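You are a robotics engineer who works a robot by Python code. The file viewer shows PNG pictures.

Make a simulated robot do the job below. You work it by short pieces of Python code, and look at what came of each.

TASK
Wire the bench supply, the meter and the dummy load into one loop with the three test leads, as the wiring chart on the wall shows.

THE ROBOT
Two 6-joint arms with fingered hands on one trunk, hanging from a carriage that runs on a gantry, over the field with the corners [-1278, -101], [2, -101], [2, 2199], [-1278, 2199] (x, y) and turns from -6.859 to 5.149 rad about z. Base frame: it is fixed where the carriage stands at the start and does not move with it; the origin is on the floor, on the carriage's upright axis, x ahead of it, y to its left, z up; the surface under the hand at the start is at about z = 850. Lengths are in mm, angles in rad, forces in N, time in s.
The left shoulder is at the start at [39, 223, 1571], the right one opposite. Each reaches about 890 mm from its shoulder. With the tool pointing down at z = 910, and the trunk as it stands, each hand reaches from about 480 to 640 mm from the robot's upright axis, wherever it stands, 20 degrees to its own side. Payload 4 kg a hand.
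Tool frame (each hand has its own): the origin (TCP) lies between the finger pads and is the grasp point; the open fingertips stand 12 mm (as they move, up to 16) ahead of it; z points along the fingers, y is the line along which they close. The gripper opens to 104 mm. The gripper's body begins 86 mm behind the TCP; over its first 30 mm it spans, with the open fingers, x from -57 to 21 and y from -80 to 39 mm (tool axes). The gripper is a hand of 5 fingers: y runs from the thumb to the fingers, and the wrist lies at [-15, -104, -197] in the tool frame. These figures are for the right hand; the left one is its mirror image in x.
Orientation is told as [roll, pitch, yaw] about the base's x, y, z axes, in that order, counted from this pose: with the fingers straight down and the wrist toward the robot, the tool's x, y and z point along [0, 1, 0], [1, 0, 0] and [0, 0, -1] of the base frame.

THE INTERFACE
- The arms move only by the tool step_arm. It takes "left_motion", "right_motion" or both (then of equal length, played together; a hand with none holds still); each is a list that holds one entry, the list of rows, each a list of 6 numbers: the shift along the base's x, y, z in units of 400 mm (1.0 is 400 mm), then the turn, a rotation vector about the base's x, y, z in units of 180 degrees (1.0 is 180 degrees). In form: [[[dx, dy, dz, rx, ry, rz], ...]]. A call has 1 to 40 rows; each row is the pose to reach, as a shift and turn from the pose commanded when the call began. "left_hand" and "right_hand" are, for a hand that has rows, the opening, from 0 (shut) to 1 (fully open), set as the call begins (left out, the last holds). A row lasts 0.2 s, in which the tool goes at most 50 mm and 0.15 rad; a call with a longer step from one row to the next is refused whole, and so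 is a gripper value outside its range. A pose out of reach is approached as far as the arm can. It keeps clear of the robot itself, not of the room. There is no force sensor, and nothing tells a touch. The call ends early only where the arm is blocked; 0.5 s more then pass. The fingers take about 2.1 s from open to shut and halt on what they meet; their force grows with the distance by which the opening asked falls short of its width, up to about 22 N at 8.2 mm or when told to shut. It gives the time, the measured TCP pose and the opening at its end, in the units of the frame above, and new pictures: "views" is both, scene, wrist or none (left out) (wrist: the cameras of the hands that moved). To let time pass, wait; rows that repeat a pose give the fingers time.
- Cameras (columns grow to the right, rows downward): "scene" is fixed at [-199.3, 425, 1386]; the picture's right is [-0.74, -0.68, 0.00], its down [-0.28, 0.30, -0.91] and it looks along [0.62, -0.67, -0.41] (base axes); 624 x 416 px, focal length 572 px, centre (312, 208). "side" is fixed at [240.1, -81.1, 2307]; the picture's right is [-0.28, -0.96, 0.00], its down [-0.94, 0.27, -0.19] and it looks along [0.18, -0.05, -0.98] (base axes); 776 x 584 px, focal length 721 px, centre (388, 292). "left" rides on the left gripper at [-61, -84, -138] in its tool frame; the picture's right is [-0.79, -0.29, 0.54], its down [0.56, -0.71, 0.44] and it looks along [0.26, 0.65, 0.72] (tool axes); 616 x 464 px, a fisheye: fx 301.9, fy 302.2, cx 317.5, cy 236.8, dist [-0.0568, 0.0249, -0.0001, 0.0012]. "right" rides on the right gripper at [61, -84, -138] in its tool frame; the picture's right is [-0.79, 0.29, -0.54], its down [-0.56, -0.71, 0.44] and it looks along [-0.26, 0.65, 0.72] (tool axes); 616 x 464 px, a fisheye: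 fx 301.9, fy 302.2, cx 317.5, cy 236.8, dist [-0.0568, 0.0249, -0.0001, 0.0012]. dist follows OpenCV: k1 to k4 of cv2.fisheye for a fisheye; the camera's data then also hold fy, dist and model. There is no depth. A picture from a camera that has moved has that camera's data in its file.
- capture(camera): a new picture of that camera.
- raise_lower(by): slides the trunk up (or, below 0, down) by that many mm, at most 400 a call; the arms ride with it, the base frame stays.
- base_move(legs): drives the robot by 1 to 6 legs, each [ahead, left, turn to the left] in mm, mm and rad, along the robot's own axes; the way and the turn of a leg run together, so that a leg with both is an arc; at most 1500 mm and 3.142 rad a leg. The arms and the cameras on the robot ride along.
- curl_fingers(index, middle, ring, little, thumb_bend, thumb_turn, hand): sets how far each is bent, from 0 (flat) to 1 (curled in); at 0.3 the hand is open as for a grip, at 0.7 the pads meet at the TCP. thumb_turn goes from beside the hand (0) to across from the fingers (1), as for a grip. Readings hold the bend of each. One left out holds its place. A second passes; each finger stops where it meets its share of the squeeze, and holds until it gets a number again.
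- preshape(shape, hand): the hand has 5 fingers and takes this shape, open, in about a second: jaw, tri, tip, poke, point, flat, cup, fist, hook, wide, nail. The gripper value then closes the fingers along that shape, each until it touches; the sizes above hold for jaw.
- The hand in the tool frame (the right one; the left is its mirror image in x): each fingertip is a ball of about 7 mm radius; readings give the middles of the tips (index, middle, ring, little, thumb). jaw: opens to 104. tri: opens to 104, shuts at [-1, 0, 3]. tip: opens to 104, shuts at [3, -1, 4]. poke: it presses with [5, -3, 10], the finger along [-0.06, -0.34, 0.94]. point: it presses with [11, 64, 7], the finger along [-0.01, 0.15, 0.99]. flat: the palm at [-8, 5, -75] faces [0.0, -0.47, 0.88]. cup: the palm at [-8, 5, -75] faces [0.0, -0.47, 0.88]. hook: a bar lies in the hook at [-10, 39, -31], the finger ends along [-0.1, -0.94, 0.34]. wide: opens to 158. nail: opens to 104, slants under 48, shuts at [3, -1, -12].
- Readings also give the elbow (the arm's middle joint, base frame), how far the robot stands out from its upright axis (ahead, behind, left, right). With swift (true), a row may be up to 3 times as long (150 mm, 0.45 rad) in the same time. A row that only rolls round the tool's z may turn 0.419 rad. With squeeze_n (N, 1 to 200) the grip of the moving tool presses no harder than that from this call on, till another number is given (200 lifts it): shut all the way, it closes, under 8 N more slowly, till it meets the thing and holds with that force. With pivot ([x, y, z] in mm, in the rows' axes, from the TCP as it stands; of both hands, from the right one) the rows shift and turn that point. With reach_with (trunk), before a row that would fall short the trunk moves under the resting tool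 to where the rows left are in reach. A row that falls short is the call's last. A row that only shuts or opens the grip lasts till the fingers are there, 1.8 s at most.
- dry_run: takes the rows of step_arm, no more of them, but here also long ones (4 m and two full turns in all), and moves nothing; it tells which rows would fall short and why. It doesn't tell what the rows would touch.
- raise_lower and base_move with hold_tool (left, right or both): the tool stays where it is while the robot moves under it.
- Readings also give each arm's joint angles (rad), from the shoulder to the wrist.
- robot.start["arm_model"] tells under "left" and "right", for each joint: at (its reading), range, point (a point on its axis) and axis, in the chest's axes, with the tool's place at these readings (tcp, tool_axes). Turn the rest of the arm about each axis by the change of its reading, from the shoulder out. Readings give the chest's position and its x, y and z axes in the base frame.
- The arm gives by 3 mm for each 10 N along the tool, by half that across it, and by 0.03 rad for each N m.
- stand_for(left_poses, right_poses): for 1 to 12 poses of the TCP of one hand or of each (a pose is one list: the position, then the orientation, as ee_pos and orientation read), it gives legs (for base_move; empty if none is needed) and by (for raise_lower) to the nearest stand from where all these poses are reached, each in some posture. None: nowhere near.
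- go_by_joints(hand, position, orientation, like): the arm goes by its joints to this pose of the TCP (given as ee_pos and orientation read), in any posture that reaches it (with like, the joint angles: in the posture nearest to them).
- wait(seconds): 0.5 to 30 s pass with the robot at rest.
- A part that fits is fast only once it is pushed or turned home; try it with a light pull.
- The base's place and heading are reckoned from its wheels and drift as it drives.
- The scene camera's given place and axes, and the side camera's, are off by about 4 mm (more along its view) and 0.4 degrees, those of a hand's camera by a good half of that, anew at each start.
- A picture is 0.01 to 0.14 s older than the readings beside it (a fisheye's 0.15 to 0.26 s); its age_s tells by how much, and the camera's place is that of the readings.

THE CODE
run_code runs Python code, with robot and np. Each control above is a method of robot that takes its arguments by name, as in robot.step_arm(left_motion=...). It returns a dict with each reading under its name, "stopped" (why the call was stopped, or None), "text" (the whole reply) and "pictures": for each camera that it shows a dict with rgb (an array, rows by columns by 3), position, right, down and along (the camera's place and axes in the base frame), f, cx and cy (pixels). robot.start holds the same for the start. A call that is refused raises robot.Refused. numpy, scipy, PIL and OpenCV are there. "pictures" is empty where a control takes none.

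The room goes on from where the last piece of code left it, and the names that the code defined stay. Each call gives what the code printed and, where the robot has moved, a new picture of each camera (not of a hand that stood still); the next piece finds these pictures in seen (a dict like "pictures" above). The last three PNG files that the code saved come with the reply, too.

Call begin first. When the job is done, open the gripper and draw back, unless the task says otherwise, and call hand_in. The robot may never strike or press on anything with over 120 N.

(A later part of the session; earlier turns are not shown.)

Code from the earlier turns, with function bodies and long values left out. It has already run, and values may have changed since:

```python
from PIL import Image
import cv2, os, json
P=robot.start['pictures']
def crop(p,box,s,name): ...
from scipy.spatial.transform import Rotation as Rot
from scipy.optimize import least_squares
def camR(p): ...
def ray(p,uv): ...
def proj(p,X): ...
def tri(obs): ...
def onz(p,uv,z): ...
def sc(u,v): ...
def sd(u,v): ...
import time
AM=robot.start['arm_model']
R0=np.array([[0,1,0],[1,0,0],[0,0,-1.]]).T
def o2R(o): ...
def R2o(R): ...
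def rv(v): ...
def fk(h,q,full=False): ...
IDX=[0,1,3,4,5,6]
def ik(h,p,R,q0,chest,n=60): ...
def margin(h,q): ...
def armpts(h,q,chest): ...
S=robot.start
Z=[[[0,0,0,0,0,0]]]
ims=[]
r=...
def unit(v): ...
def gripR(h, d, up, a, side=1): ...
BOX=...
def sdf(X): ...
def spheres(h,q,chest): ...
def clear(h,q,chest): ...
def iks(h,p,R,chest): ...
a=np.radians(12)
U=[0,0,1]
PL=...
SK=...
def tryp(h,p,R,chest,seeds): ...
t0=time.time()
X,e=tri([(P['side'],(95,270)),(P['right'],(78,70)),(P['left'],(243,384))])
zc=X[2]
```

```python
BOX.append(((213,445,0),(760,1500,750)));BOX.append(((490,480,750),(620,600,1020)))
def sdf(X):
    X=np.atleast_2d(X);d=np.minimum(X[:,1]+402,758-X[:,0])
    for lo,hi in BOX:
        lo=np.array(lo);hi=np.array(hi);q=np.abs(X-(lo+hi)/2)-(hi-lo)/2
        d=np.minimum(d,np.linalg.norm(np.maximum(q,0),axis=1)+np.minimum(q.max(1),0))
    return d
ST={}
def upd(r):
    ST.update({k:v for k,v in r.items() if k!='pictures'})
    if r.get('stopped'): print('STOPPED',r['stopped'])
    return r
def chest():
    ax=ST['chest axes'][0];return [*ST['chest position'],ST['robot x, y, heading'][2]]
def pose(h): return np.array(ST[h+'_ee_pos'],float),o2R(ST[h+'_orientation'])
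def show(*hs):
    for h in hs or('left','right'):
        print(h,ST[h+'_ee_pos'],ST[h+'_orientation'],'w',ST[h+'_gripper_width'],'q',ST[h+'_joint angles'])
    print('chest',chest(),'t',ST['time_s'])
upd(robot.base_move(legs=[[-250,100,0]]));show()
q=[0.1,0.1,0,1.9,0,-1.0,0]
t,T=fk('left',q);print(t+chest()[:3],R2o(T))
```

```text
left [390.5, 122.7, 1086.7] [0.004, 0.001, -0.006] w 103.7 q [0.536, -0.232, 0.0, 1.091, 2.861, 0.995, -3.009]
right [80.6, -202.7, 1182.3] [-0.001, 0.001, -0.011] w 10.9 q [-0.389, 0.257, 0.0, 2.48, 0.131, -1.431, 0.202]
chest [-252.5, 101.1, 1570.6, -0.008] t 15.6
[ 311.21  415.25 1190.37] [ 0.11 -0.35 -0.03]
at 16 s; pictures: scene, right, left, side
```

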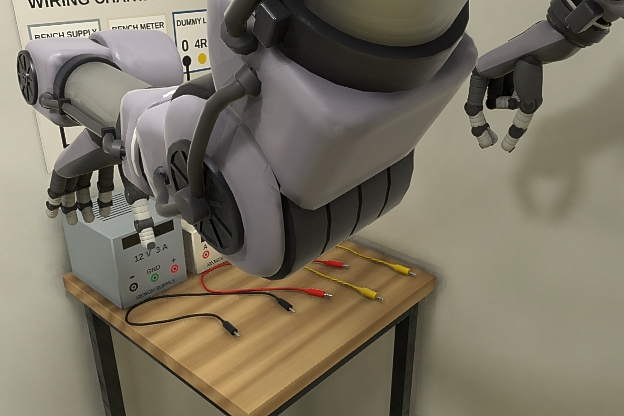

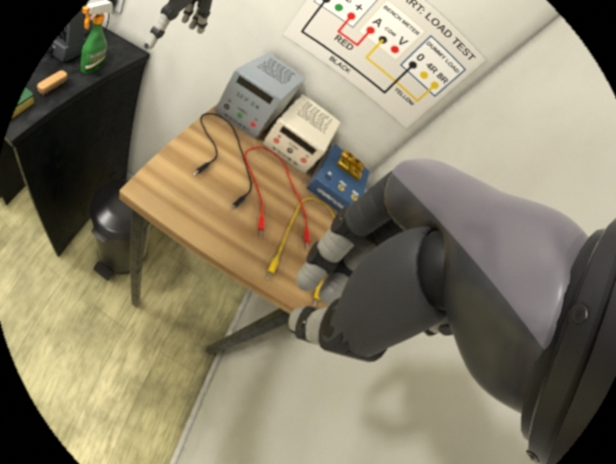

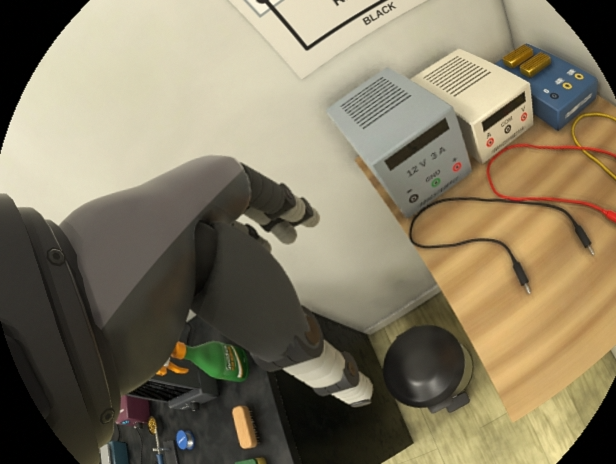

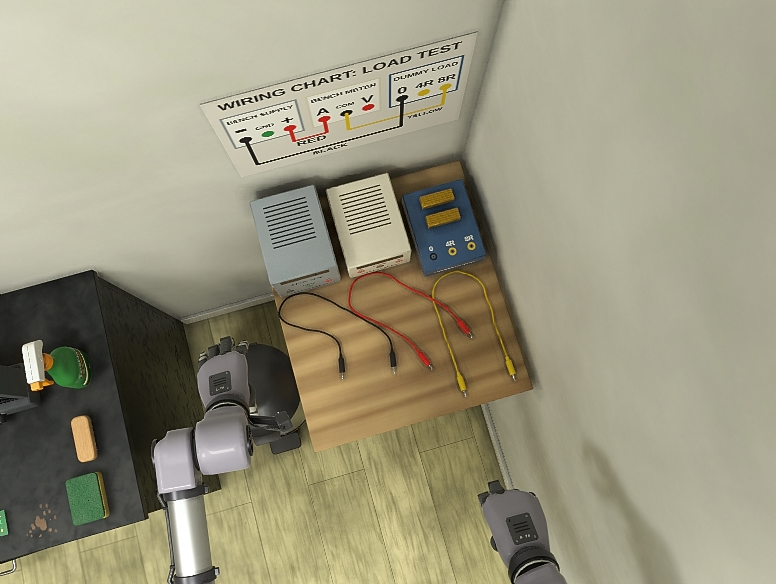

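```python
S0side=seen['side'];S0scene=P['scene']
upd(robot.raise_lower(by=50))
upd(robot.base_move(legs=[[110,0,0]]));show()
q,e=ik('left',[340,330,1230],R0,[0,0,0,2,0,-1.2,0],chest());print(q,e)
upd(robot.go_by_joints(hand='left',position=[340,330,1230],orientation=[0,0,0],like=q.tolist()));show()
```

```text
left [500.4, 122.0, 1135.9] [0.004, 0.0, -0.006] w 103.7 q [0.536, -0.232, 0.0, 1.093, 2.861, 0.998, -3.009]
right [189.6, -203.4, 1233.3] [-0.001, 0.001, -0.012] w 10.9 q [-0.387, 0.258, 0.0, 2.482, 0.133, -1.435, 0.204]
chest [-143.9, 100.9, 1620.0, -0.005] t 18.2
[ 0.11 -0.17  0.    2.04 -0.15 -1.5  -0.07] 1.9706501781014457e-06
left [340.2, 329.9, 1230.8] [-0.005, -0.003, 0.001] w 103.8 q [0.103, -0.155, 0.0, 2.056, -0.138, -1.506, -0.058]
right [189.8, -203.4, 1233.3] [-0.001, 0.001, -0.012] w 10.9 q [-0.387, 0.258, 0.0, 2.484, 0.133, -1.438, 0.204]
chest [-144.5, 99.7, 1620.1, -0.005] t 22.3
at 22 s; pictures: scene, right, left, side
```

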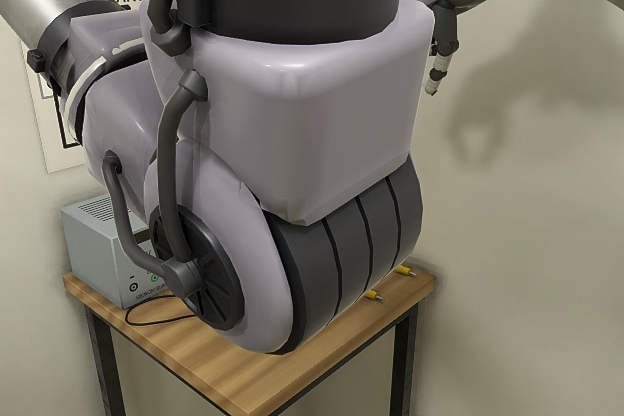

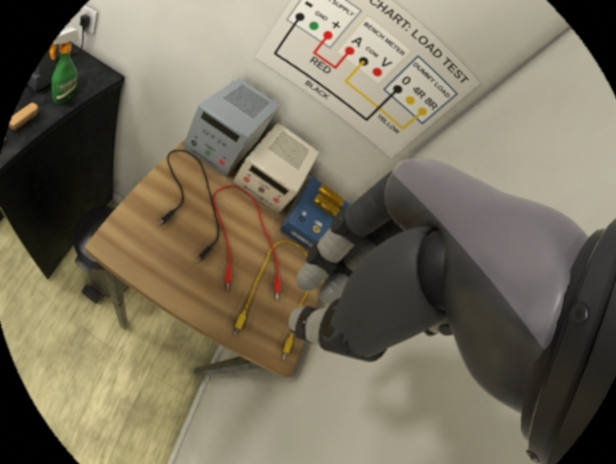

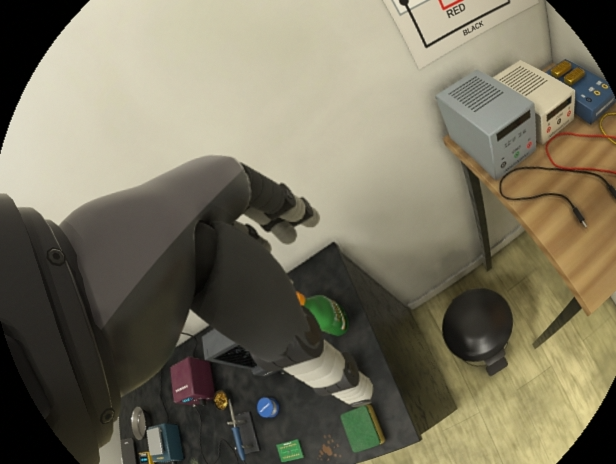

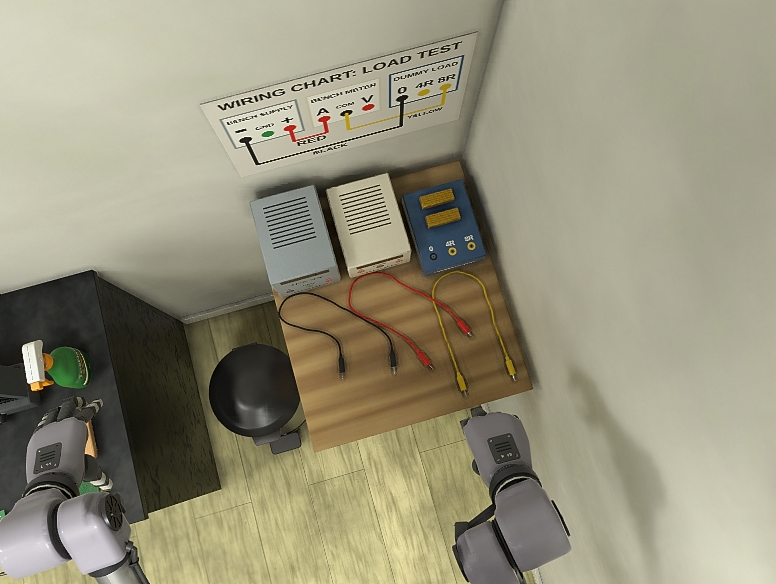

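```python
from scipy.optimize import minimize
# nominal camera in tool frame
CT={}
for h in('left','right'):
    Rs=[];ts=[]
    for rr,pp in((S,S['pictures'][h]),(ST,seen[h])):
        p,R=np.array(rr[h+'_ee_pos']),o2R(rr[h+'_orientation'])
        ts.append(R.T@(pp['position']-p));Rs.append(camR(pp)@R)
    print(h,ts,Rs[0]-Rs[1])
    CT[h]=(np.mean(ts,0),Rot.from_matrix(Rs).mean().as_matrix())
def fkw(h,q,ch):
    t,T=fk(h,q);C=rv([0,0,ch[3]]);return C@t+np.array(ch[:3]),C@T
def camat(h,p,R):
    c=dict(S['pictures'][h]);c.pop('rgb');c['position']=p+R@CT[h][0];M=CT[h][1]@R.T
    c['right'],c['down'],c['along']=M;return c
def allsph(h,q,ch,tips=True):
    L=spheres(h,q,ch)
    if tips:
        p,R=fkw(h,q,ch);s=1 if h=='right' else -1
        L=np.vstack([L,[*(p+R@[-15*s,10,-45]),42],[*(p+R@[0,0,-12]),24]])
    return L
def pairclear(A,B):
    return (np.linalg.norm(A[:,None,:3]-B[None,:,:3],axis=2)-A[:,None,3]-B[None,:,3]).min()
def trunkclear(L,ch):
    c=np.array(ch[:3]);X=L[3:];d=np.hypot(np.hypot(X[:,0]-c[0],X[:,1]-c[1]),np.maximum(0,c[2]-450-X[:,2]));return (d-150-X[:,3]).min()
def viewpose(h,C,target,ch,others=[],seeds=None,pix=None,rad=90,mc=30,n=6,w=1.0):
    pix=np.array(pix if pix is not None else((420,160) if h=='left' else(215,160)))
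    rg=np.array(AM[h]['range'])[IDX];res=[]
    def f(x):
        q=np.zeros(7);q[IDX]=x;p,R=fkw(h,q,ch);c=camat(h,p,R);L=allsph(h,q,ch)
        e=list((c['position']-C)/20*w)
        e.append(max(0,np.linalg.norm(proj(c,target)-pix)-rad)/5)
        e+=list(np.maximum(0,mc-(sdf(L[:,:3])-L[:,3]))/3)
        e.append(max(0,20-trunkclear(L,ch))/3)
        for O in others:e.append(max(0,mc-pairclear(L,O))/3)
        e+=list((x-x0)*0.05)
        return np.array(e)
    rs=np.random.RandomState(0)
    seeds=seeds or [np.array([.3,.3,0,1.4,0,-1,0])+rs.randn(7)*[.3,.2,0,.3,1,.6,1] for _ in range(n)]
    for s in seeds:
        x0=np.clip(np.array(s)[IDX],rg[:,0]+.16,rg[:,1]-.16)
        r=least_squares(f,x0,bounds=(rg[:,0]+.15,rg[:,1]-.15),max_nfev=40)
        q=np.zeros(7);q[IDX]=r.x;res.append((r.cost,q))
    res.sort(key=lambda t:t[0]);return res
t0=time.time()
for ch in[(0,60,1480,.3),(0,100,1450,.2),(0,0,1450,.45)]:
    print('chest',ch)
    T={k:(v[0],gripR('right',v[1],U,a)) for k,v in PL.items() if k in('b1','b2','r1')}
    T.update({k:(np.array(SK[k])-[20,0,0],gripR('right',[1,0,0],U,a)) for k in('S-','S+','MA','MC')})
    Q={}
    for k,(p,R) in T.items():
        b=tryp('right',p,R,ch,[[.2,.2,0,1.2,0,-1,1.5],[.2,.2,0,1.2,0,-1,-1.5]]);Q[k]=b[1];print('  ',k,b)
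    if Q['S-'] is None: continue
    for cost,q in viewpose('left',np.array([470,190,920]),[555,30,884],ch,[allsph('right',Q['S-'],ch)],n=4)[:3]:
        p,R=fkw('left',q,ch);c=camat('left',p,R);print('  view',round(cost,2),q,p,R2o(R),c['position'],proj(c,[555,30,884]))
print(time.time()-t0)
```

```text
left [array([ -60.18,  -83.74, -136.6 ]), array([ -60.8 ,  -83.85, -136.95])] [[-0.  0. -0.]
 [-0.  0.  0.]
 [-0.  0. -0.]]
right [array([  60.78,  -82.3 , -138.28]), array([  60.77,  -82.87, -137.58])] [[ 0. -0. -0.]
 [ 0. -0. -0.]
 [-0. -0.  0.]]
chest (0, 60, 1480, 0.3)
   b1 (np.float64(0.529705707633072), array([-0.07,  0.13,  0.  ,  1.57,  0.8 , -1.37, -1.1 ]), np.float64(50.291045308240314))
   b2 (np.float64(0.6529145296848412), array([-0.2 ,  0.4 ,  0.  ,  1.6 ,  1.08, -1.29, -1.14]), np.float64(50.29145296848412))
   r1 (np.float64(0.34293413837194087), array([-0.07,  0.43,  0.  ,  1.44,  1.06, -1.66, -1.66]), np.float64(50.29300050551342))
   S- (np.float64(0.07701072647030788), array([ 0.44, -0.32,  0.  ,  0.65, -0.97, -1.41,  2.42]), np.float64(16.319331708027562))
   S+ (np.float64(0.1831247163759093), array([ 0.3 , -0.22,  0.  ,  0.92, -0.89, -1.41,  2.25]), np.float64(14.244364867251235))
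   MA (np.float64(0.29242570557071346), array([ 0.22, -0.11,  0.  ,  1.06, -0.79, -1.4 ,  2.16]), np.float64(14.242570557071346))
   MC (np.float64(0.36465313281879946), array([ 0.18, -0.04,  0.  ,  1.12, -0.72, -1.39,  2.12]), np.float64(23.023459565135084))
  view 7.54 [ 0.42 -0.18  0.    0.41 -1.54  0.44  0.98] [549.14 219.54 857.93] [ 0.03 -0.38 -0.46] [405.65 217.86 951.72] [459.17  77.53]
  view 8.4 [ 0.41 -0.19  0.    0.63  1.06 -0.55 -0.8 ] [504.26 191.17 819.05] [-0.65 -0.12  0.1 ] [400.31 215.38 953.21] [511.03 151.28]
  view 9.71 [ 0.35 -0.2   0.    0.78  1.   -0.56 -0.89] [515.21 205.95 834.57] [-0.53 -0.25  0.02] [396.96 219.78 957.92] [510.55 147.57]
chest (0, 100, 1450, 0.2)
   b1 (np.float64(0.5076590058808035), array([-0.03,  0.14,  0.  ,  1.62,  0.81, -1.5 , -1.11]), np.float64(50.29094717537805))
   b2 (np.float64(0.5938176403905737), array([-0.13,  0.43,  0.  ,  1.63,  1.1 , -1.41, -1.16]), np.float64(50.29172557307197))
   r1 (np.float64(0.21603208014923392), array([ 0.01,  0.44,  0.  ,  1.45,  1.04, -1.79, -1.69]), np.float64(50.292391167425194))
   S- (np.float64(0.04017483558013485), array([ 0.39, -0.36,  0.  ,  0.81, -1.02, -1.43,  2.26]), np.float64(16.339282694612734))
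   S+ (np.float64(0.1570747310555742), array([ 0.29, -0.24,  0.  ,  1.02, -0.92, -1.42,  2.11]), np.float64(14.243334918472726))
   MA (np.float64(0.2757541275651769), array([ 0.24, -0.13,  0.  ,  1.13, -0.81, -1.41,  2.02]), np.float64(14.253674127556792))
   MC (np.float64(0.3524499184490886), array([ 0.21, -0.05,  0.  ,  1.18, -0.73, -1.4 ,  1.99]), np.float64(23.019021516802553))
  view 1.27 [ 0.34 -0.21  0.    0.7   1.48 -1.57  1.35] [413.1   58.35 968.25] [ 2.74  0.75 -1.81] [453.71 216.53 916.12] [483.45  95.87]
  view 3.61 [ 0.42 -0.18  0.    0.73  1.27 -0.56 -1.15] [559.92 184.7  834.29] [-0.55 -0.39 -0.09] [428.48 215.95 939.82] [511.24 165.32]
  view 4.65 [ 0.36 -0.17  0.    0.59 -1.61  0.46  1.11] [573.36 212.31 858.88] [ 0.03 -0.45 -0.52] [424.77 222.49 943.78] [471.08  85.  ]
chest (0, 0, 1450, 0.45)
   b1 (np.float64(0.5318801829064568), array([-0.17,  0.13,  0.  ,  1.75,  0.76, -1.33, -0.9 ]), np.float64(50.29097430155525))
   b2 (np.float64(0.005151514987566663), array([-0.36,  0.44,  0.  ,  1.83,  1.06, -1.17, -0.91]), np.float64(-14.484848501243334))
   r1 (np.float64(-0.08631857794530107), array([-0.27,  0.53,  0.  ,  1.71,  1.18, -1.54, -1.42]), np.float64(-23.631857794530106))
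   S- (np.float64(0.08706798485780348), array([ 0.42, -0.31,  0.  ,  0.8 , -0.91, -1.56,  2.42]), np.float64(16.336553897154772))
   S+ (np.float64(0.18948132552435804), array([ 0.27, -0.21,  0.  ,  1.08, -0.85, -1.57,  2.27]), np.float64(14.243082470702618))
   MA (np.float64(0.2925392058518902), array([ 0.17, -0.1 ,  0.  ,  1.23, -0.76, -1.57,  2.18]), np.float64(14.253920585189022))
   MC (np.float64(0.3751262999749552), array([ 0.12, -0.03,  0.  ,  1.31, -0.69, -1.57,  2.15]), np.float64(23.021660515554586))
  view 7.04 [ 0.46 -0.24  0.    0.5   0.98 -0.81  0.04] [450.17 114.28 812.39] [-1.19  0.57  0.34] [403.31 208.   948.07] [499.75 204.14]
  view 7.94 [ 0.5  -0.22  0.    0.66  1.1  -0.64 -1.2 ] [536.6  206.79 846.1 ] [-0.39 -0.4  -0.08] [401.88 214.4  951.84] [509.8  143.65]
  view 8.46 [ 0.43 -0.2   0.    0.45 -1.63  0.49  1.18] [536.55 214.39 854.02] [-0.09 -0.42 -0.25] [395.   201.92 949.92] [485.03  95.7 ]
6.253475666046143
at 22 s; pictures: none, as the robot has not moved
```

```python
def other(h): return 'left' if h=='right' else 'right'
def checkpath(h,poses,verbose=True):
    ch=chest();q=np.array(ST[h+'_joint angles']);O=allsph(other(h),ST[other(h)+'_joint angles'],ch)
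    mm=9;cc=999;pc=999;em=0;dq=0
    for p,R in poses:
        q1,e=ik(h,p,R,q,ch,40);dq=max(dq,np.abs(q1-q).max());q=q1;em=max(em,e)
        mm=min(mm,margin(h,q));cc=min(cc,clear(h,q,ch));pc=min(pc,pairclear(allsph(h,q,ch),O))
    if verbose:print('  path %s: n %d err %.4f margin %.2f clear %.0f arms %.0f dq %.2f'%(h,len(poses),em,mm,cc,pc,dq),q)
    return em<3e-3 and cc>0 and pc>0
def interp(p0,R0_,p1,R1,step=25,astep=.1,w=None):
    w=Rot.from_matrix(R1@R0_.T).as_rotvec() if w is None else np.array(w,float)
    n=int(max(1,np.ceil(np.linalg.norm(p1-p0)/step),np.ceil(np.linalg.norm(w)/astep)))
    return [(p0+(p1-p0)*k/n,rv(w*k/n)@R0_) for k in range(1,n+1)]
def play(h,poses,grip=None,views='none',start=None,**kw):
    p0,R0_=start or pose(h);r=None
    for i in range(0,len(poses),25):
        c=poses[i:i+25]
        rows=[[*((p-p0)/400),*(Rot.from_matrix(R@R0_.T).as_rotvec()/np.pi)] for p,R in c]
        args={h+'_motion':[[[float(x) for x in row] for row in rows]],'views':views if i+25>=len(poses) else 'none'}
        if grip is not None and i==0:args[h+'_hand']=grip
        r=upd(robot.step_arm(**args,**kw));p0,R0_=c[-1]
        if r['stopped']:break
    return r
def move(h,*tg,step=25,astep=.1,force=False,dry=False,**kw):
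    p,R=pose(h);poses=[]
    for t in tg:
        p1=np.array(t[0],float);R1=R if t[1] is None else t[1]
        poses+=interp(p,R,p1,R1,step,astep,t[2] if len(t)>2 else None);p,R=p1,R1
    ok=checkpath(h,poses)
    if dry:return ok
    if not ok and not force: raise RuntimeError('path check failed')
    r=play(h,poses,**kw);pp,RR=pose(h)
    print('  off',pp-p,np.degrees(Rot.from_matrix(RR@R.T).as_rotvec()));return r
def rel(h,d,w=(0,0,0),step=10,hold=0,**kw):
    p,R=pose(h);poses=interp(p,R,p+np.array(d,float),rv(w)@R,step);poses+=[poses[-1]]*hold
    return play(h,poses,**kw)
def grip(h,g,**kw): return upd(robot.step_arm(**{h+'_motion':Z,h+'_hand':g},**kw))
def jmove(h,q):
    p,R=fkw(h,q,chest());return upd(robot.go_by_joints(hand=h,position=p.tolist(),orientation=R2o(R).tolist(),like=list(map(float,q))))
def cap(c):
    r=robot.capture(camera=c);upd(r);pp=r['pictures'][c]
    if c in('left','right'):pp['tool']=pose(c)
    return pp
upd(robot.preshape(shape='fist',hand='left'))
upd(robot.base_move(legs=[[142,0,0]]))
upd(robot.base_move(legs=[[0,0,0.21]]));show()
ch=(0,100,1470,.2)
for roll in(0,.35,.5):
  for k in('S-','S+','MA','MC'):
    print(roll,k,tryp('right',np.array(SK[k])-[20,0,0],gripR('right',[1,0,0],[0,-np.sin(roll),np.cos(roll)],a),ch,[[.2,.2,0,1.2,0,-1,1.5]]))
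```

```text
left [423.1, 422.5, 1231.0] [-0.001, 0.0, 0.205] w 0.0 q [0.106, -0.159, 0.0, 2.053, -0.145, -1.51, -0.065]
right [385.1, -131.1, 1233.3] [0.001, -0.001, 0.196] w 10.9 q [-0.387, 0.258, 0.0, 2.484, 0.133, -1.438, 0.204]
chest [-1.6, 99.3, 1619.4, 0.191] t 26.7
0 S- (np.float64(0.055515871608686984), array([ 0.42, -0.35,  0.  ,  0.71, -1.01, -1.39,  2.33]), np.float64(16.319096471275145))
0 S+ (np.float64(0.16822757872325292), array([ 0.31, -0.23,  0.  ,  0.93, -0.92, -1.37,  2.17]), np.float64(14.244073805389874))
0 MA (np.float64(0.28209129245275394), array([ 0.25, -0.12,  0.  ,  1.05, -0.81, -1.36,  2.07]), np.float64(14.262334146096364))
0 MC (np.float64(0.35542700448280895), array([ 0.22, -0.05,  0.  ,  1.09, -0.74, -1.35,  2.03]), np.float64(23.021066976750774))
0.35 S- (np.float64(0.11302308226041657), array([ 0.3 , -0.29,  0.  ,  1.07, -0.63, -1.34,  2.09]), np.float64(16.32668613756806))
0.35 S+ (np.float64(0.2547833610400488), array([ 0.23, -0.15,  0.  ,  1.21, -0.49, -1.37,  1.98]), np.float64(16.587347147077836))
0.35 MA (np.float64(0.3592185803544947), array([ 0.19, -0.01,  0.  ,  1.28, -0.35, -1.38,  1.92]), np.float64(20.921858035449475))
0.35 MC (np.float64(0.3591068366330687), array([ 0.17,  0.08,  0.  ,  1.3 , -0.26, -1.37,  1.9 ]), np.float64(20.91068366330687))
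0.5 S- (np.float64(0.15661539596564725), array([ 0.27, -0.24,  0.  ,  1.17, -0.44, -1.33,  2.02]), np.float64(16.319565805422656))
0.5 S+ (np.float64(0.31134558177874716), array([ 0.21, -0.09,  0.  ,  1.29, -0.28, -1.37,  1.94]), np.float64(17.91303781868079))
0.5 MA (np.float64(0.3412049536970201), array([ 0.17,  0.06,  0.  ,  1.34, -0.13, -1.38,  1.9 ]), np.float64(19.120495369702013))
0.5 MC (np.float64(0.3411936828795781), array([ 0.16,  0.15,  0.  ,  1.35, -0.04, -1.37,  1.88]), np.float64(19.119368287957805))
at 27 s; pictures: scene, right, left, side
```

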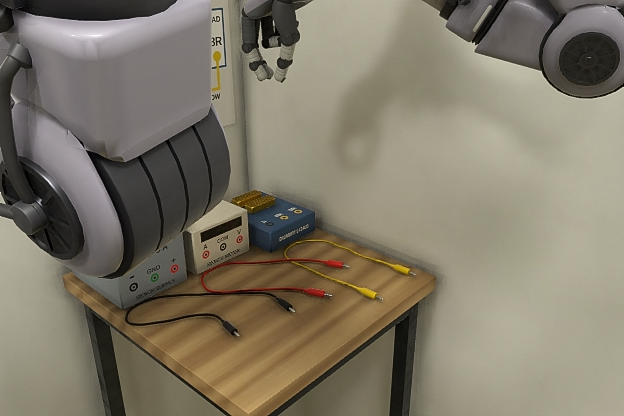

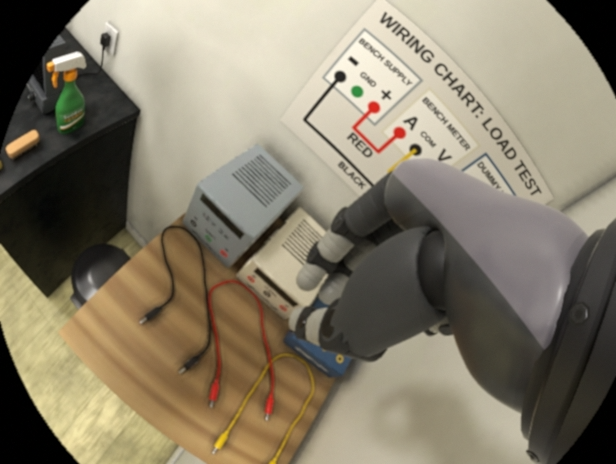

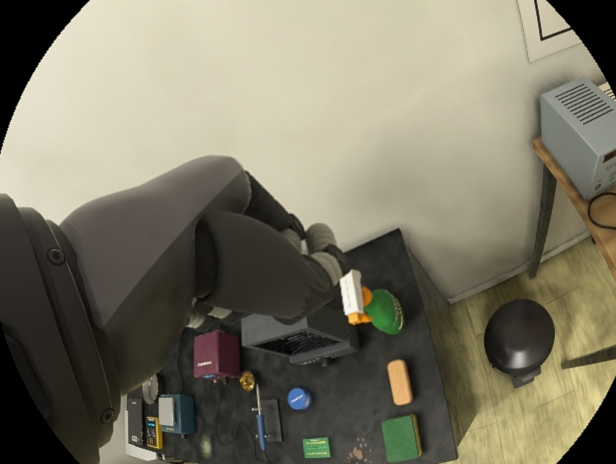

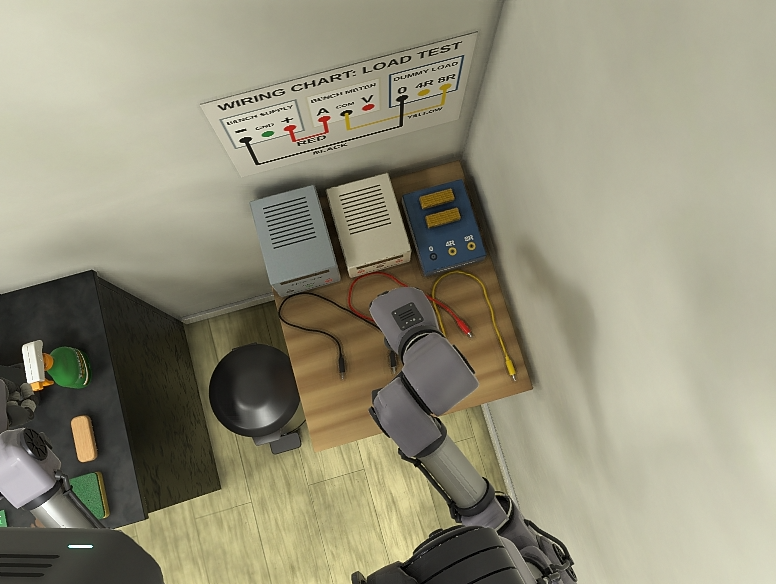

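```python
upd(robot.raise_lower(by=-150));show()
ch=chest()
Rins=gripR('right',[1,0,0],[0,-np.sin(.35),np.cos(.35)],a)
qS=tryp('right',np.array(SK['S-'])-[20,0,0],Rins,ch,[[.2,.2,0,1.2,0,-1,1.5]])[1]
qS2=tryp('right',np.array(SK['S-'])-[90,0,0],Rins,ch,[[.2,.2,0,1.2,0,-1,1.5]])[1]
print(qS,qS2)
VL=viewpose('left',np.array([460,170,925]),[550,30,884],ch,[allsph('right',qS,ch),allsph('right',qS2,ch)],n=20,pix=(430,170),rad=110)
for cost,q in VL[:12]:
    p,R=fkw('left',q,ch);c=camat('left',p,R);print('  view',round(cost,2),q,p,R2o(R),c['position'],proj(c,[555,30,884]))
```

```text
left [423.7, 422.1, 1080.1] [-0.001, 0.0, 0.205] w 0.0 q [0.108, -0.159, 0.0, 2.053, -0.145, -1.511, -0.065]
right [386.0, -130.4, 1082.8] [0.001, -0.001, 0.196] w 10.9 q [-0.387, 0.258, 0.0, 2.484, 0.133, -1.438, 0.204]
chest [-1.4, 98.8, 1470.1, 0.191] t 29.1
[ 0.31 -0.3   0.    1.05 -0.64 -1.33  2.09] [ 0.09 -0.38  0.    1.3  -0.73 -1.35  2.03]
  view 0.0 [ 0.54 -0.25  0.    0.56  1.62 -0.38 -2.36] [626.02 163.28 882.97] [ 0.41 -0.56 -0.76] [459.97 170.01 925.03] [471.96  75.15]
  view 0.01 [ 0.57 -0.25  0.    0.51  1.57 -0.36 -2.31] [624.14 163.28 876.42] [ 0.38 -0.52 -0.75] [459.91 170.02 925.1 ] [464.64  71.87]
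  view 0.01 [ 0.57 -0.25  0.    0.51  1.58 -0.36 -2.28] [623.   164.86 875.03] [ 0.35 -0.53 -0.72] [459.3  170.25 925.65] [469.9   73.85]
  view 0.01 [ 0.62 -0.25  0.    0.42  1.57 -0.35 -2.31] [621.71 162.47 869.36] [ 0.35 -0.49 -0.74] [459.81 170.06 925.21] [453.76  68.15]
  view 0.01 [ 0.57 -0.25  0.    0.52  1.57 -0.36 -2.31] [624.34 163.27 877.04] [ 0.38 -0.53 -0.75] [459.91 170.04 925.08] [465.08  72.07]
  view 0.01 [ 0.57 -0.25  0.    0.51  1.57 -0.36 -2.3 ] [624.05 163.25 876.11] [ 0.38 -0.52 -0.75] [459.9  170.03 925.09] [464.18  71.71]
  view 0.01 [ 0.55 -0.25  0.    0.55  1.58 -0.37 -2.32] [625.14 163.25 879.92] [ 0.4  -0.54 -0.76] [459.91 170.04 925.09] [467.66  73.18]
  view 0.02 [ 0.53 -0.24  0.    0.59  1.67 -0.39 -2.41] [627.24 163.11 888.45] [ 0.43 -0.58 -0.78] [459.91 170.03 925.09] [477.77  78.18]
  view 0.02 [ 0.58 -0.25  0.    0.5   1.58 -0.36 -2.3 ] [623.66 163.37 874.98] [ 0.37 -0.52 -0.74] [459.86 170.05 925.13] [463.77  71.51]
  view 0.02 [ 0.56 -0.25  0.    0.53  1.6  -0.37 -2.33] [624.77 163.63 878.83] [ 0.38 -0.54 -0.75] [459.84 170.04 925.15] [469.06  73.73]
  view 0.97 [ 0.56 -0.25  0.    0.19 -1.49  0.25  0.89] [577.66 178.55 839.64] [ 0.08 -0.25 -0.54] [443.57 176.09 946.43] [432.88  61.46]
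  view 0.98 [ 0.56 -0.25  0.    0.2  -1.54  0.25  0.92] [578.39 177.87 840.78] [ 0.09 -0.25 -0.55] [444.   175.11 947.18] [430.33  61.14]
at 29 s; pictures: scene, right, left, side
```

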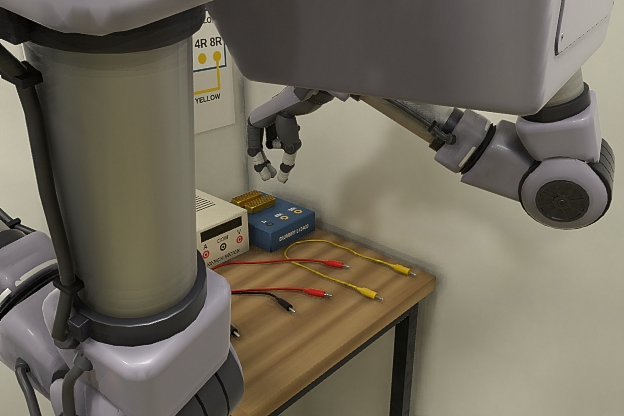

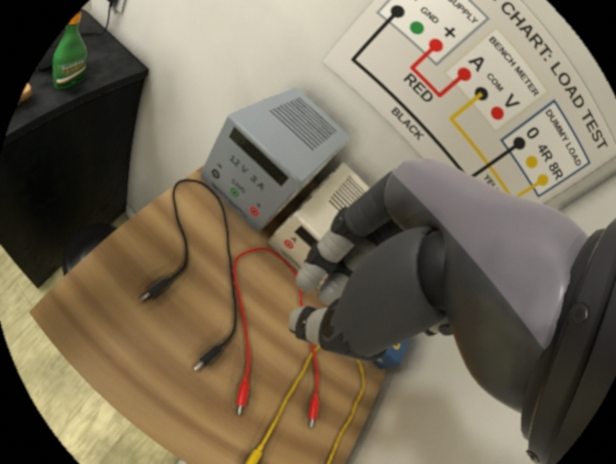

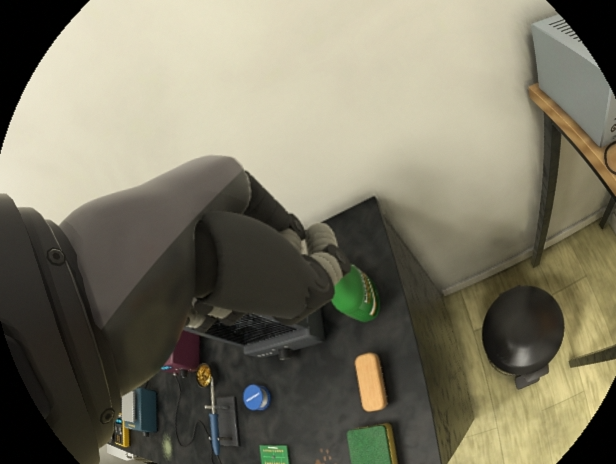

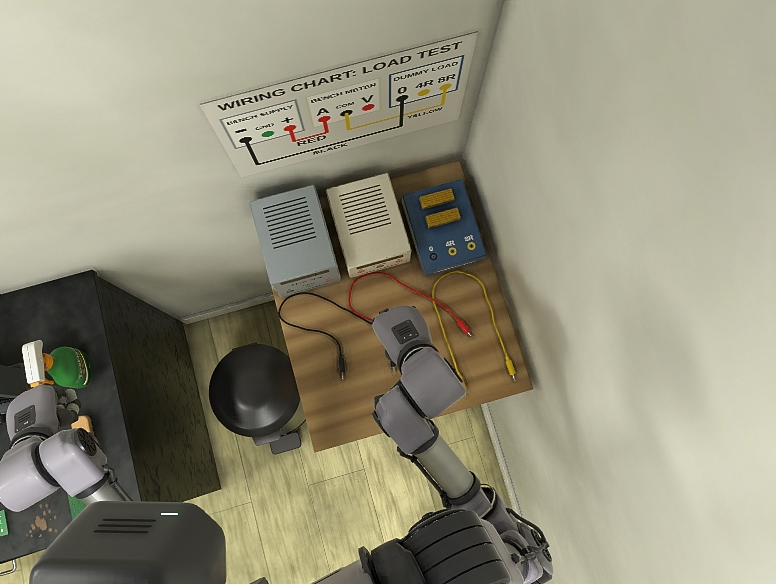

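```python
def jpath(h,*qs,step=25,astep=.1):
    ch=chest();q0=np.array(ST[h+'_joint angles']);poses=[];last=fkw(h,q0,ch)
    for q1 in qs:
        q1=np.array(q1,float)
        for k in np.linspace(0,1,201)[1:]:
            p,R=fkw(h,q0+(q1-q0)*k,ch)
            if k==1 or np.linalg.norm(p-last[0])>step or np.linalg.norm(Rot.from_matrix(R@last[1].T).as_rotvec())>astep:
                poses.append((p,R));last=(p,R)
        q0=q1
    return poses
def jgo(h,*qs,force=False,dry=False,**kw):
    poses=jpath(h,*qs);ok=checkpath(h,poses)
    if dry:return ok
    if not ok and not force: raise RuntimeError('path check failed')
    return play(h,poses,**kw)
qv=VL[0][1]
for k in np.linspace(0,1,6):
    q=np.array(ST['left_joint angles'])*(1-k)+qv*k;print(fkw('left',q,ch)[0],clear('left',q,ch))
jgo('left',qv);show('left')
```

```text
[ 425.86  421.81 1081.07] 130.46436188864703
[ 503.87  346.94 1023.74] 105.10577383587321
[561.33 269.52 984.24] 104.67041603110985
[602.52 208.18 957.83] 96.79701151114867
[627.34 173.76 928.6 ] 113.47831031847139
[626.02 163.28 882.97] 87.04774040210623
  path left: n 16 err 0.0001 margin 0.15 clear 87 arms 279 dq 0.26 [ 0.54 -0.25  0.    0.56  1.62 -0.38 -2.36]
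left [551.7, 285.0, 990.9] [0.03, -0.295, -0.599] w 0.0 q [0.271, -0.197, 0.0, 1.51, 0.475, -1.1, -0.883]
chest [-1.5, 98.7, 1470.1, 0.191] t 31.2
at 31 s; pictures: scene, left, side
```

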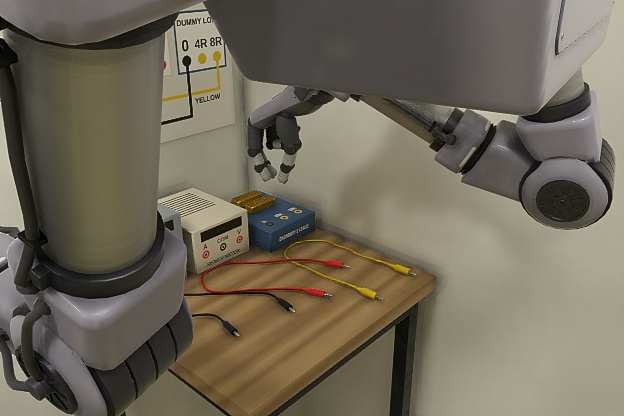

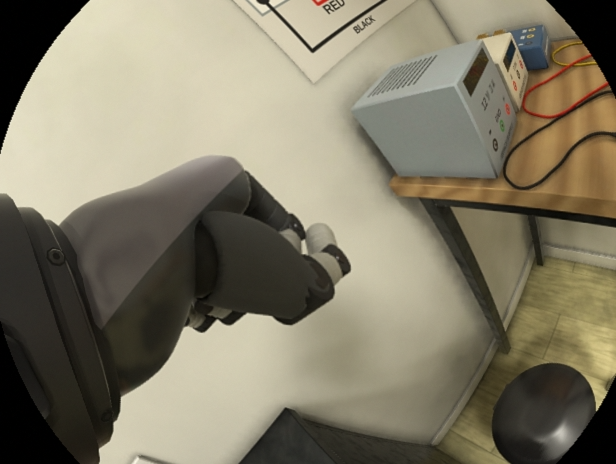

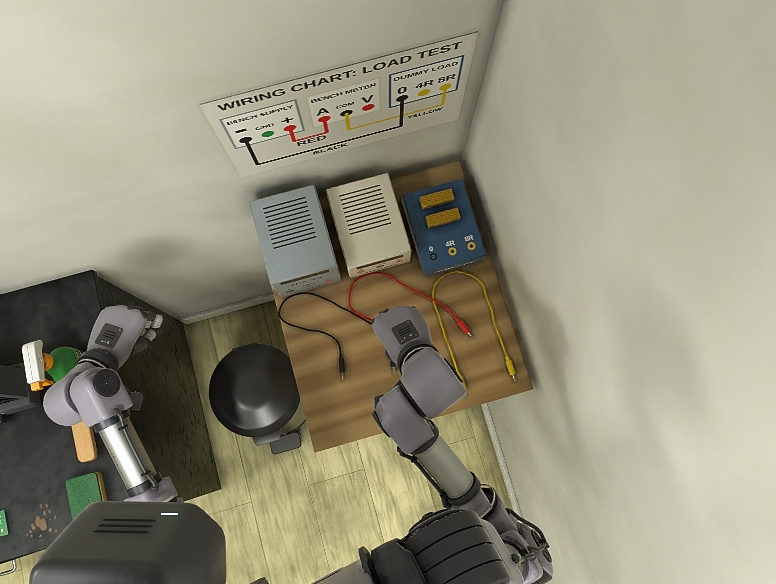

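```python
print(ST['text'])
def rowsof(h,poses):
    p0,R0_=pose(h);return [[[float(x) for x in [*((p-p0)/400),*(Rot.from_matrix(R@R0_.T).as_rotvec()/np.pi)]] for p,R in poses]]
print(robot.dry_run(left_motion=rowsof('left',jpath('left',qv)))['text'])
```

```text
time_s: 31.2
left_ee_pos: [551.7, 285.0, 990.9]
left_orientation: [0.03, -0.295, -0.599]
left_gripper_width: 0.0
left_shape: fist
left_bend: [1.0, 1.0, 1.0, 1.0, 0.86, 0.85]
left_fingertips: [[-6.9, -7.0, -57.8], [10.7, -7.2, -57.0], [25.5, -10.6, -62.5], [41.4, -11.4, -66.6], [-20.9, 17.8, -20.3]]
left_joint angles: [0.271, -0.197, 0.0, 1.51, 0.475, -1.1, -0.883]
left_elbow: [123.5, 279.3, 1154.0]
left hand out of reach, approached as far as the arm can: row 9 (row 9: the arm would meet the robot's body; short by 19.0 mm and 0.07 rad)
right_ee_pos: [385.8, -130.5, 1082.3]
right_orientation: [0.001, -0.001, 0.196]
right_gripper_width: 10.9
right_shape: tri
right_bend: [0.66, 0.66, 0.95, 0.96, 0.66, 1.0]
right_fingertips: [[7.9, 11.8, 4.0], [-10.3, 13.5, 2.9], [-26.4, -6.9, -56.1], [-42.7, -9.9, -62.4], [-0.1, -13.4, 3.1]]
right_joint angles: [-0.387, 0.257, 0.0, 2.484, 0.133, -1.436, 0.204]
right_elbow: [1.8, -218.3, 1152.1]
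left joints allow a turn about the tool's z of: [1.92, 0.0]
trunk travel left (down, up): [-643.0, 157.0]
robot x, y, heading: [-0.2, 96.6, 0.191]
stands out: [620.0, 128.0, 288.0, 372.0]
chest position: [-1.5, 98.7, 1470.1]
chest axes: [[0.9812, 0.1932, -0.0001], [-0.1932, 0.9812, 0.0], [0.0, 0.0, 1.0]]
left hand would fall short: row 1, 2, 3, 4, 5, 6, 7, 8 (row 1: the arm would meet the robot's body; short by 27.0 mm and 0.105 rad; another posture of the arm reaches the last pose; with reach_with the robot looks for a place from which the rows are in reach)
left fingertips at the last pose, as now bent (base frame): [[582.0, 164.0, 922.0], [591.0, 179.0, 927.0], [593.0, 194.0, 935.0], [598.0, 207.0, 943.0], [615.0, 138.0, 901.0]]
at 31 s; pictures: scene, side
```

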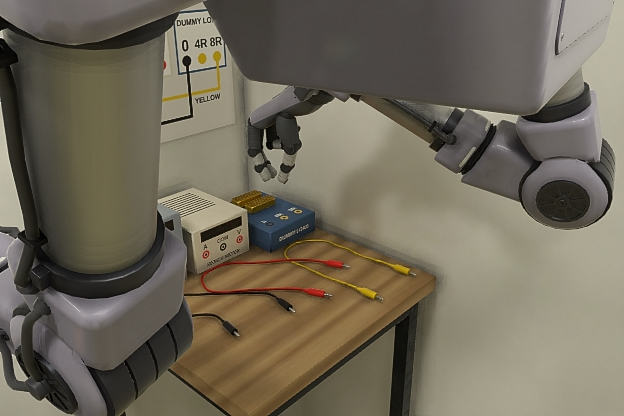

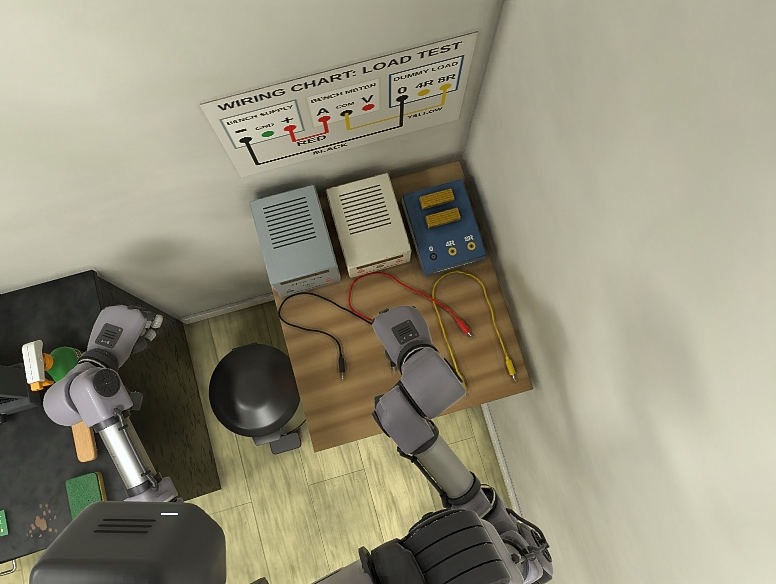

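```python
for h in('left','right'): AM[h]['range'][1][0]=-0.2
def upd(r):
    ST.update({k:v for k,v in r.items() if k!='pictures'})
    if r.get('stopped'): print('STOPPED',r['stopped'])
    for l in r.get('text','').split('\n'):
        if 'out of reach' in l or 'short' in l or 'block' in l or 'bump' in l: print('!!',l)
    return r
def viewpose(h,C,target,ch,others=[],seeds=None,pix=None,rad=110,mc=30,n=6,w=1.0,q6min=.45):
    pix=np.array(pix if pix is not None else((430,170) if h=='left' else(205,170)))
    rg=np.array(AM[h]['range'])[IDX];res=[];lo=rg[:,0]+.15;hi=rg[:,1]-.15;lo[1]=-.15
    def f(x):
        q=np.zeros(7);q[IDX]=x;p,R=fkw(h,q,ch);c=camat(h,p,R);L=allsph(h,q,ch)
        e=list((c['position']-C)/20*w)
        e.append(max(0,np.linalg.norm(proj(c,target)-pix)-rad)/5)
        e+=list(np.maximum(0,mc-(sdf(L[:,:3])-L[:,3]))/3)
        e.append(max(0,q6min-abs(q[5]))*10)
        for O in others:e.append(max(0,mc-pairclear(L,O))/3)
        e+=list((x-x0)*0.05)
        return np.array(e)
    rs=np.random.RandomState(0)
    seeds=seeds or [np.array([.3,.1,0,1.2,0,-1,0])+rs.randn(7)*[.3,.1,0,.3,1.5,.8,1.3] for _ in range(n)]
    for s in seeds:
        x0=np.clip(np.array(s)[IDX],lo+.01,hi-.01)
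        r=least_squares(f,x0,bounds=(lo,hi),max_nfev=40)
        q=np.zeros(7);q[IDX]=r.x;res.append((r.cost,q))
    res.sort(key=lambda t:t[0]);return res
for ch in[(0,100,1470,.3),(0,160,1470,.2),(0,240,1470,.05),(0,100,1400,.3)]:
  for roll in(.35,.7):
    Rins=gripR('right',[1,0,0],[0,-np.sin(roll),np.cos(roll)],a)
    qs=[tryp('right',np.array(SK['S-'])-[d,0,0],Rins,ch,[[.2,.2,0,1.2,0,-1,1.5]])[1] for d in(20,70)]
    print(ch,roll,qs)
    if qs[0] is None or qs[1] is None:continue
    VL=viewpose('left',np.array([460,170,925]),[550,30,884],ch,[allsph('right',q,ch) for q in qs],n=10)
    for cost,q in VL[:3]:
        p,R=fkw('left',q,ch);c=camat('left',p,R);print('  view',round(cost,2),q,p,R2o(R),c['position'],proj(c,[555,30,884]))
```

```text
(0, 100, 1470, 0.3) 0.35 [None, None]
(0, 100, 1470, 0.3) 0.7 [array([ 0.16, -0.08,  0.  ,  1.38, -0.09, -1.37,  2.02]), array([ 0.02, -0.13,  0.  ,  1.54, -0.14, -1.39,  2.01])]
  view 5.66 [ 0.63 -0.15  0.    0.21  2.25 -0.87 -2.78] [587.35 209.98 917.1 ] [ 0.28 -0.91 -0.65] [416.3  220.26 922.14] [534.42 143.83]
  view 5.68 [ 0.62 -0.15  0.    0.23  2.23 -0.86 -2.72] [585.13 208.57 914.13] [ 0.19 -0.91 -0.59] [414.32 219.28 923.97] [535.42 153.39]
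  view 5.71 [ 0.62 -0.15  0.    0.23  2.23 -0.84 -2.7 ] [584.54 208.86 911.75] [ 0.16 -0.9  -0.55] [413.89 219.02 924.63] [535.66 154.69]
(0, 160, 1470, 0.2) 0.35 [array([ 0.25, -0.18,  0.  ,  1.18, -0.53, -1.36,  2.  ]), None]
(0, 160, 1470, 0.2) 0.7 [array([ 0.2 , -0.05,  0.  ,  1.34, -0.04, -1.36,  1.91]), array([ 0.05, -0.08,  0.  ,  1.52, -0.07, -1.39,  1.9 ])]
  view 6.9 [ 0.6  -0.15  0.    0.23  2.29 -0.83 -2.68] [588.01 212.34 904.67] [ 0.03 -0.89 -0.5 ] [418.73 231.51 923.78] [536.43 162.17]
  view 7.04 [ 0.58 -0.15  0.    0.26  2.28 -0.81 -2.64] [588.13 213.29 903.15] [ 0.01 -0.89 -0.49] [418.99 232.21 923.64] [537.19 161.83]
  view 7.17 [ 0.57 -0.15  0.    0.27  2.25 -0.76 -2.55] [584.97 215.24 891.86] [-0.1  -0.84 -0.38] [417.67 232.48 925.03] [536.34 161.33]
(0, 240, 1470, 0.05) 0.35 [array([ 0.31, -0.16,  0.  ,  1.1 , -0.49, -1.29,  1.87]), array([ 0.15, -0.19,  0.  ,  1.31, -0.51, -1.33,  1.83])]
  view 7.92 [ 0.6  -0.15  0.    0.2   2.41 -0.78 -2.72] [596.16 214.21 898.82] [-0.05 -0.86 -0.5 ] [429.4  243.28 925.93] [536.31 163.34]
  view 8.02 [ 0.58 -0.15  0.    0.22  2.4  -0.74 -2.68] [595.27 216.01 893.15] [-0.08 -0.84 -0.46] [429.18 243.65 925.36] [536.06 159.86]
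  view 8.43 [ 0.55 -0.15  0.    0.3   2.34 -0.72 -2.53] [591.3  213.94 890.72] [-0.21 -0.82 -0.37] [427.09 244.66 929.17] [537.06 177.51]
(0, 240, 1470, 0.05) 0.7 [array([ 0.29, -0.02,  0.  ,  1.21,  0.02, -1.34,  1.75]), array([ 0.14, -0.03,  0.  ,  1.42,  0.01, -1.39,  1.75])]
  view 7.92 [ 0.6  -0.15  0.    0.2   2.41 -0.78 -2.72] [596.16 214.21 898.82] [-0.05 -0.86 -0.5 ] [429.4  243.28 925.93] [536.31 163.34]
  view 8.02 [ 0.58 -0.15  0.    0.22  2.4  -0.74 -2.68] [595.27 216.01 893.15] [-0.08 -0.84 -0.46] [429.18 243.65 925.36] [536.06 159.86]
  view 8.43 [ 0.55 -0.15  0.    0.3   2.34 -0.72 -2.53] [591.3  213.94 890.72] [-0.21 -0.82 -0.37] [427.09 244.66 929.17] [537.06 177.51]
(0, 100, 1400, 0.3) 0.35 [None, None]
(0, 100, 1400, 0.3) 0.7 [array([ 0.16, -0.09,  0.  ,  1.6 , -0.1 , -1.59,  2.  ]), array([ 0.03, -0.16,  0.  ,  1.76, -0.16, -1.61,  1.97])]
  view 4.5 [ 0.56 -0.15  0.    0.25 -2.31  0.92  2.78] [449.02 154.89 786.47] [-0.91  0.51 -0.1 ] [447.92 225.84 942.53] [505.45  86.19]
  view 4.53 [ 0.56 -0.15  0.    0.24 -2.31  0.91  2.75] [450.28 156.3  786.12] [-0.89  0.49 -0.11] [446.67 225.69 942.84] [500.91  82.19]
  view 5.27 [ 0.46 -0.15  0.    0.4  -2.33  1.3  -2.84] [395.14 118.16 830.04] [-1.44  1.08 -0.28] [458.7  232.87 940.44] [529.13 111.75]
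at 31 s; pictures: none, as the robot has not moved
```

```python
jgo('left',[0.25,-0.12,0,1.5,0.5,-1.1,-0.9])
upd(robot.base_move(legs=[[0,0,0.1]]));show()
ch=chest()
qs=[]
for C,tg in(([400,-20,1020],[564,-10,884]),([420,-120,1020],[564,-80,884]),([400,-200,1050],[560,-200,884]),([380,-100,1000],[380,-80,856])):
    VL=viewpose('right',np.array(C),tg,ch,[],seeds=[ST['right_joint angles'],[0,.1,0,1.6,0,-1.2,0]],pix=(190,200),rad=60)
    cost,q=VL[0];p,R=fkw('right',q,ch);c=camat('right',p,R);print('  view',round(cost,2),q,p,R2o(R),c['position'],proj(c,tg));qs.append(q)
```

```text
path left: n 2 err 0.0000 margin 0.04 clear 72 arms 313 dq 0.04 [ 0.25 -0.12  0.    1.5   0.5  -1.1  -0.9 ]
left [509.3, 376.2, 967.7] [0.054, -0.236, -0.511] w 0.0 q [0.253, -0.119, 0.0, 1.496, 0.51, -1.105, -0.904]
right [407.1, -90.3, 1082.0] [0.001, -0.001, 0.294] w 10.9 q [-0.387, 0.257, 0.0, 2.484, 0.133, -1.436, 0.204]
chest [-1.4, 98.6, 1470.1, 0.297] t 33.0
  view 0.0 [-0.23  0.02  0.    1.66 -0.46 -0.81  0.59] [ 487.76 -102.67  897.51] [-0.1  -0.1  -0.09] [ 400.  -20. 1020.] [217.2  146.52]
  view 0.48 [-0.35  0.29  0.    1.66 -0.53 -0.67  0.99] [ 501.95 -206.16  921.83] [-0.09 -0.26 -0.19] [ 404.13 -112.9  1028.  ] [136.61 170.74]
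  view 0.0 [-0.32  0.55  0.    1.77 -0.01 -0.86  0.03] [ 517.12 -281.22  953.96] [-0.52  0.09  0.42] [ 400.   -200.   1050.01] [239.78 166.51]
  view 0.26 [-0.13  0.05  0.    1.75  0.25 -1.16 -1.56] [490.11 -60.08 893.95] [-0.5   0.38  1.58] [ 371.28 -103.79 1010.17] [138.59 167.98]
at 33 s; pictures: scene, right, left, side
```

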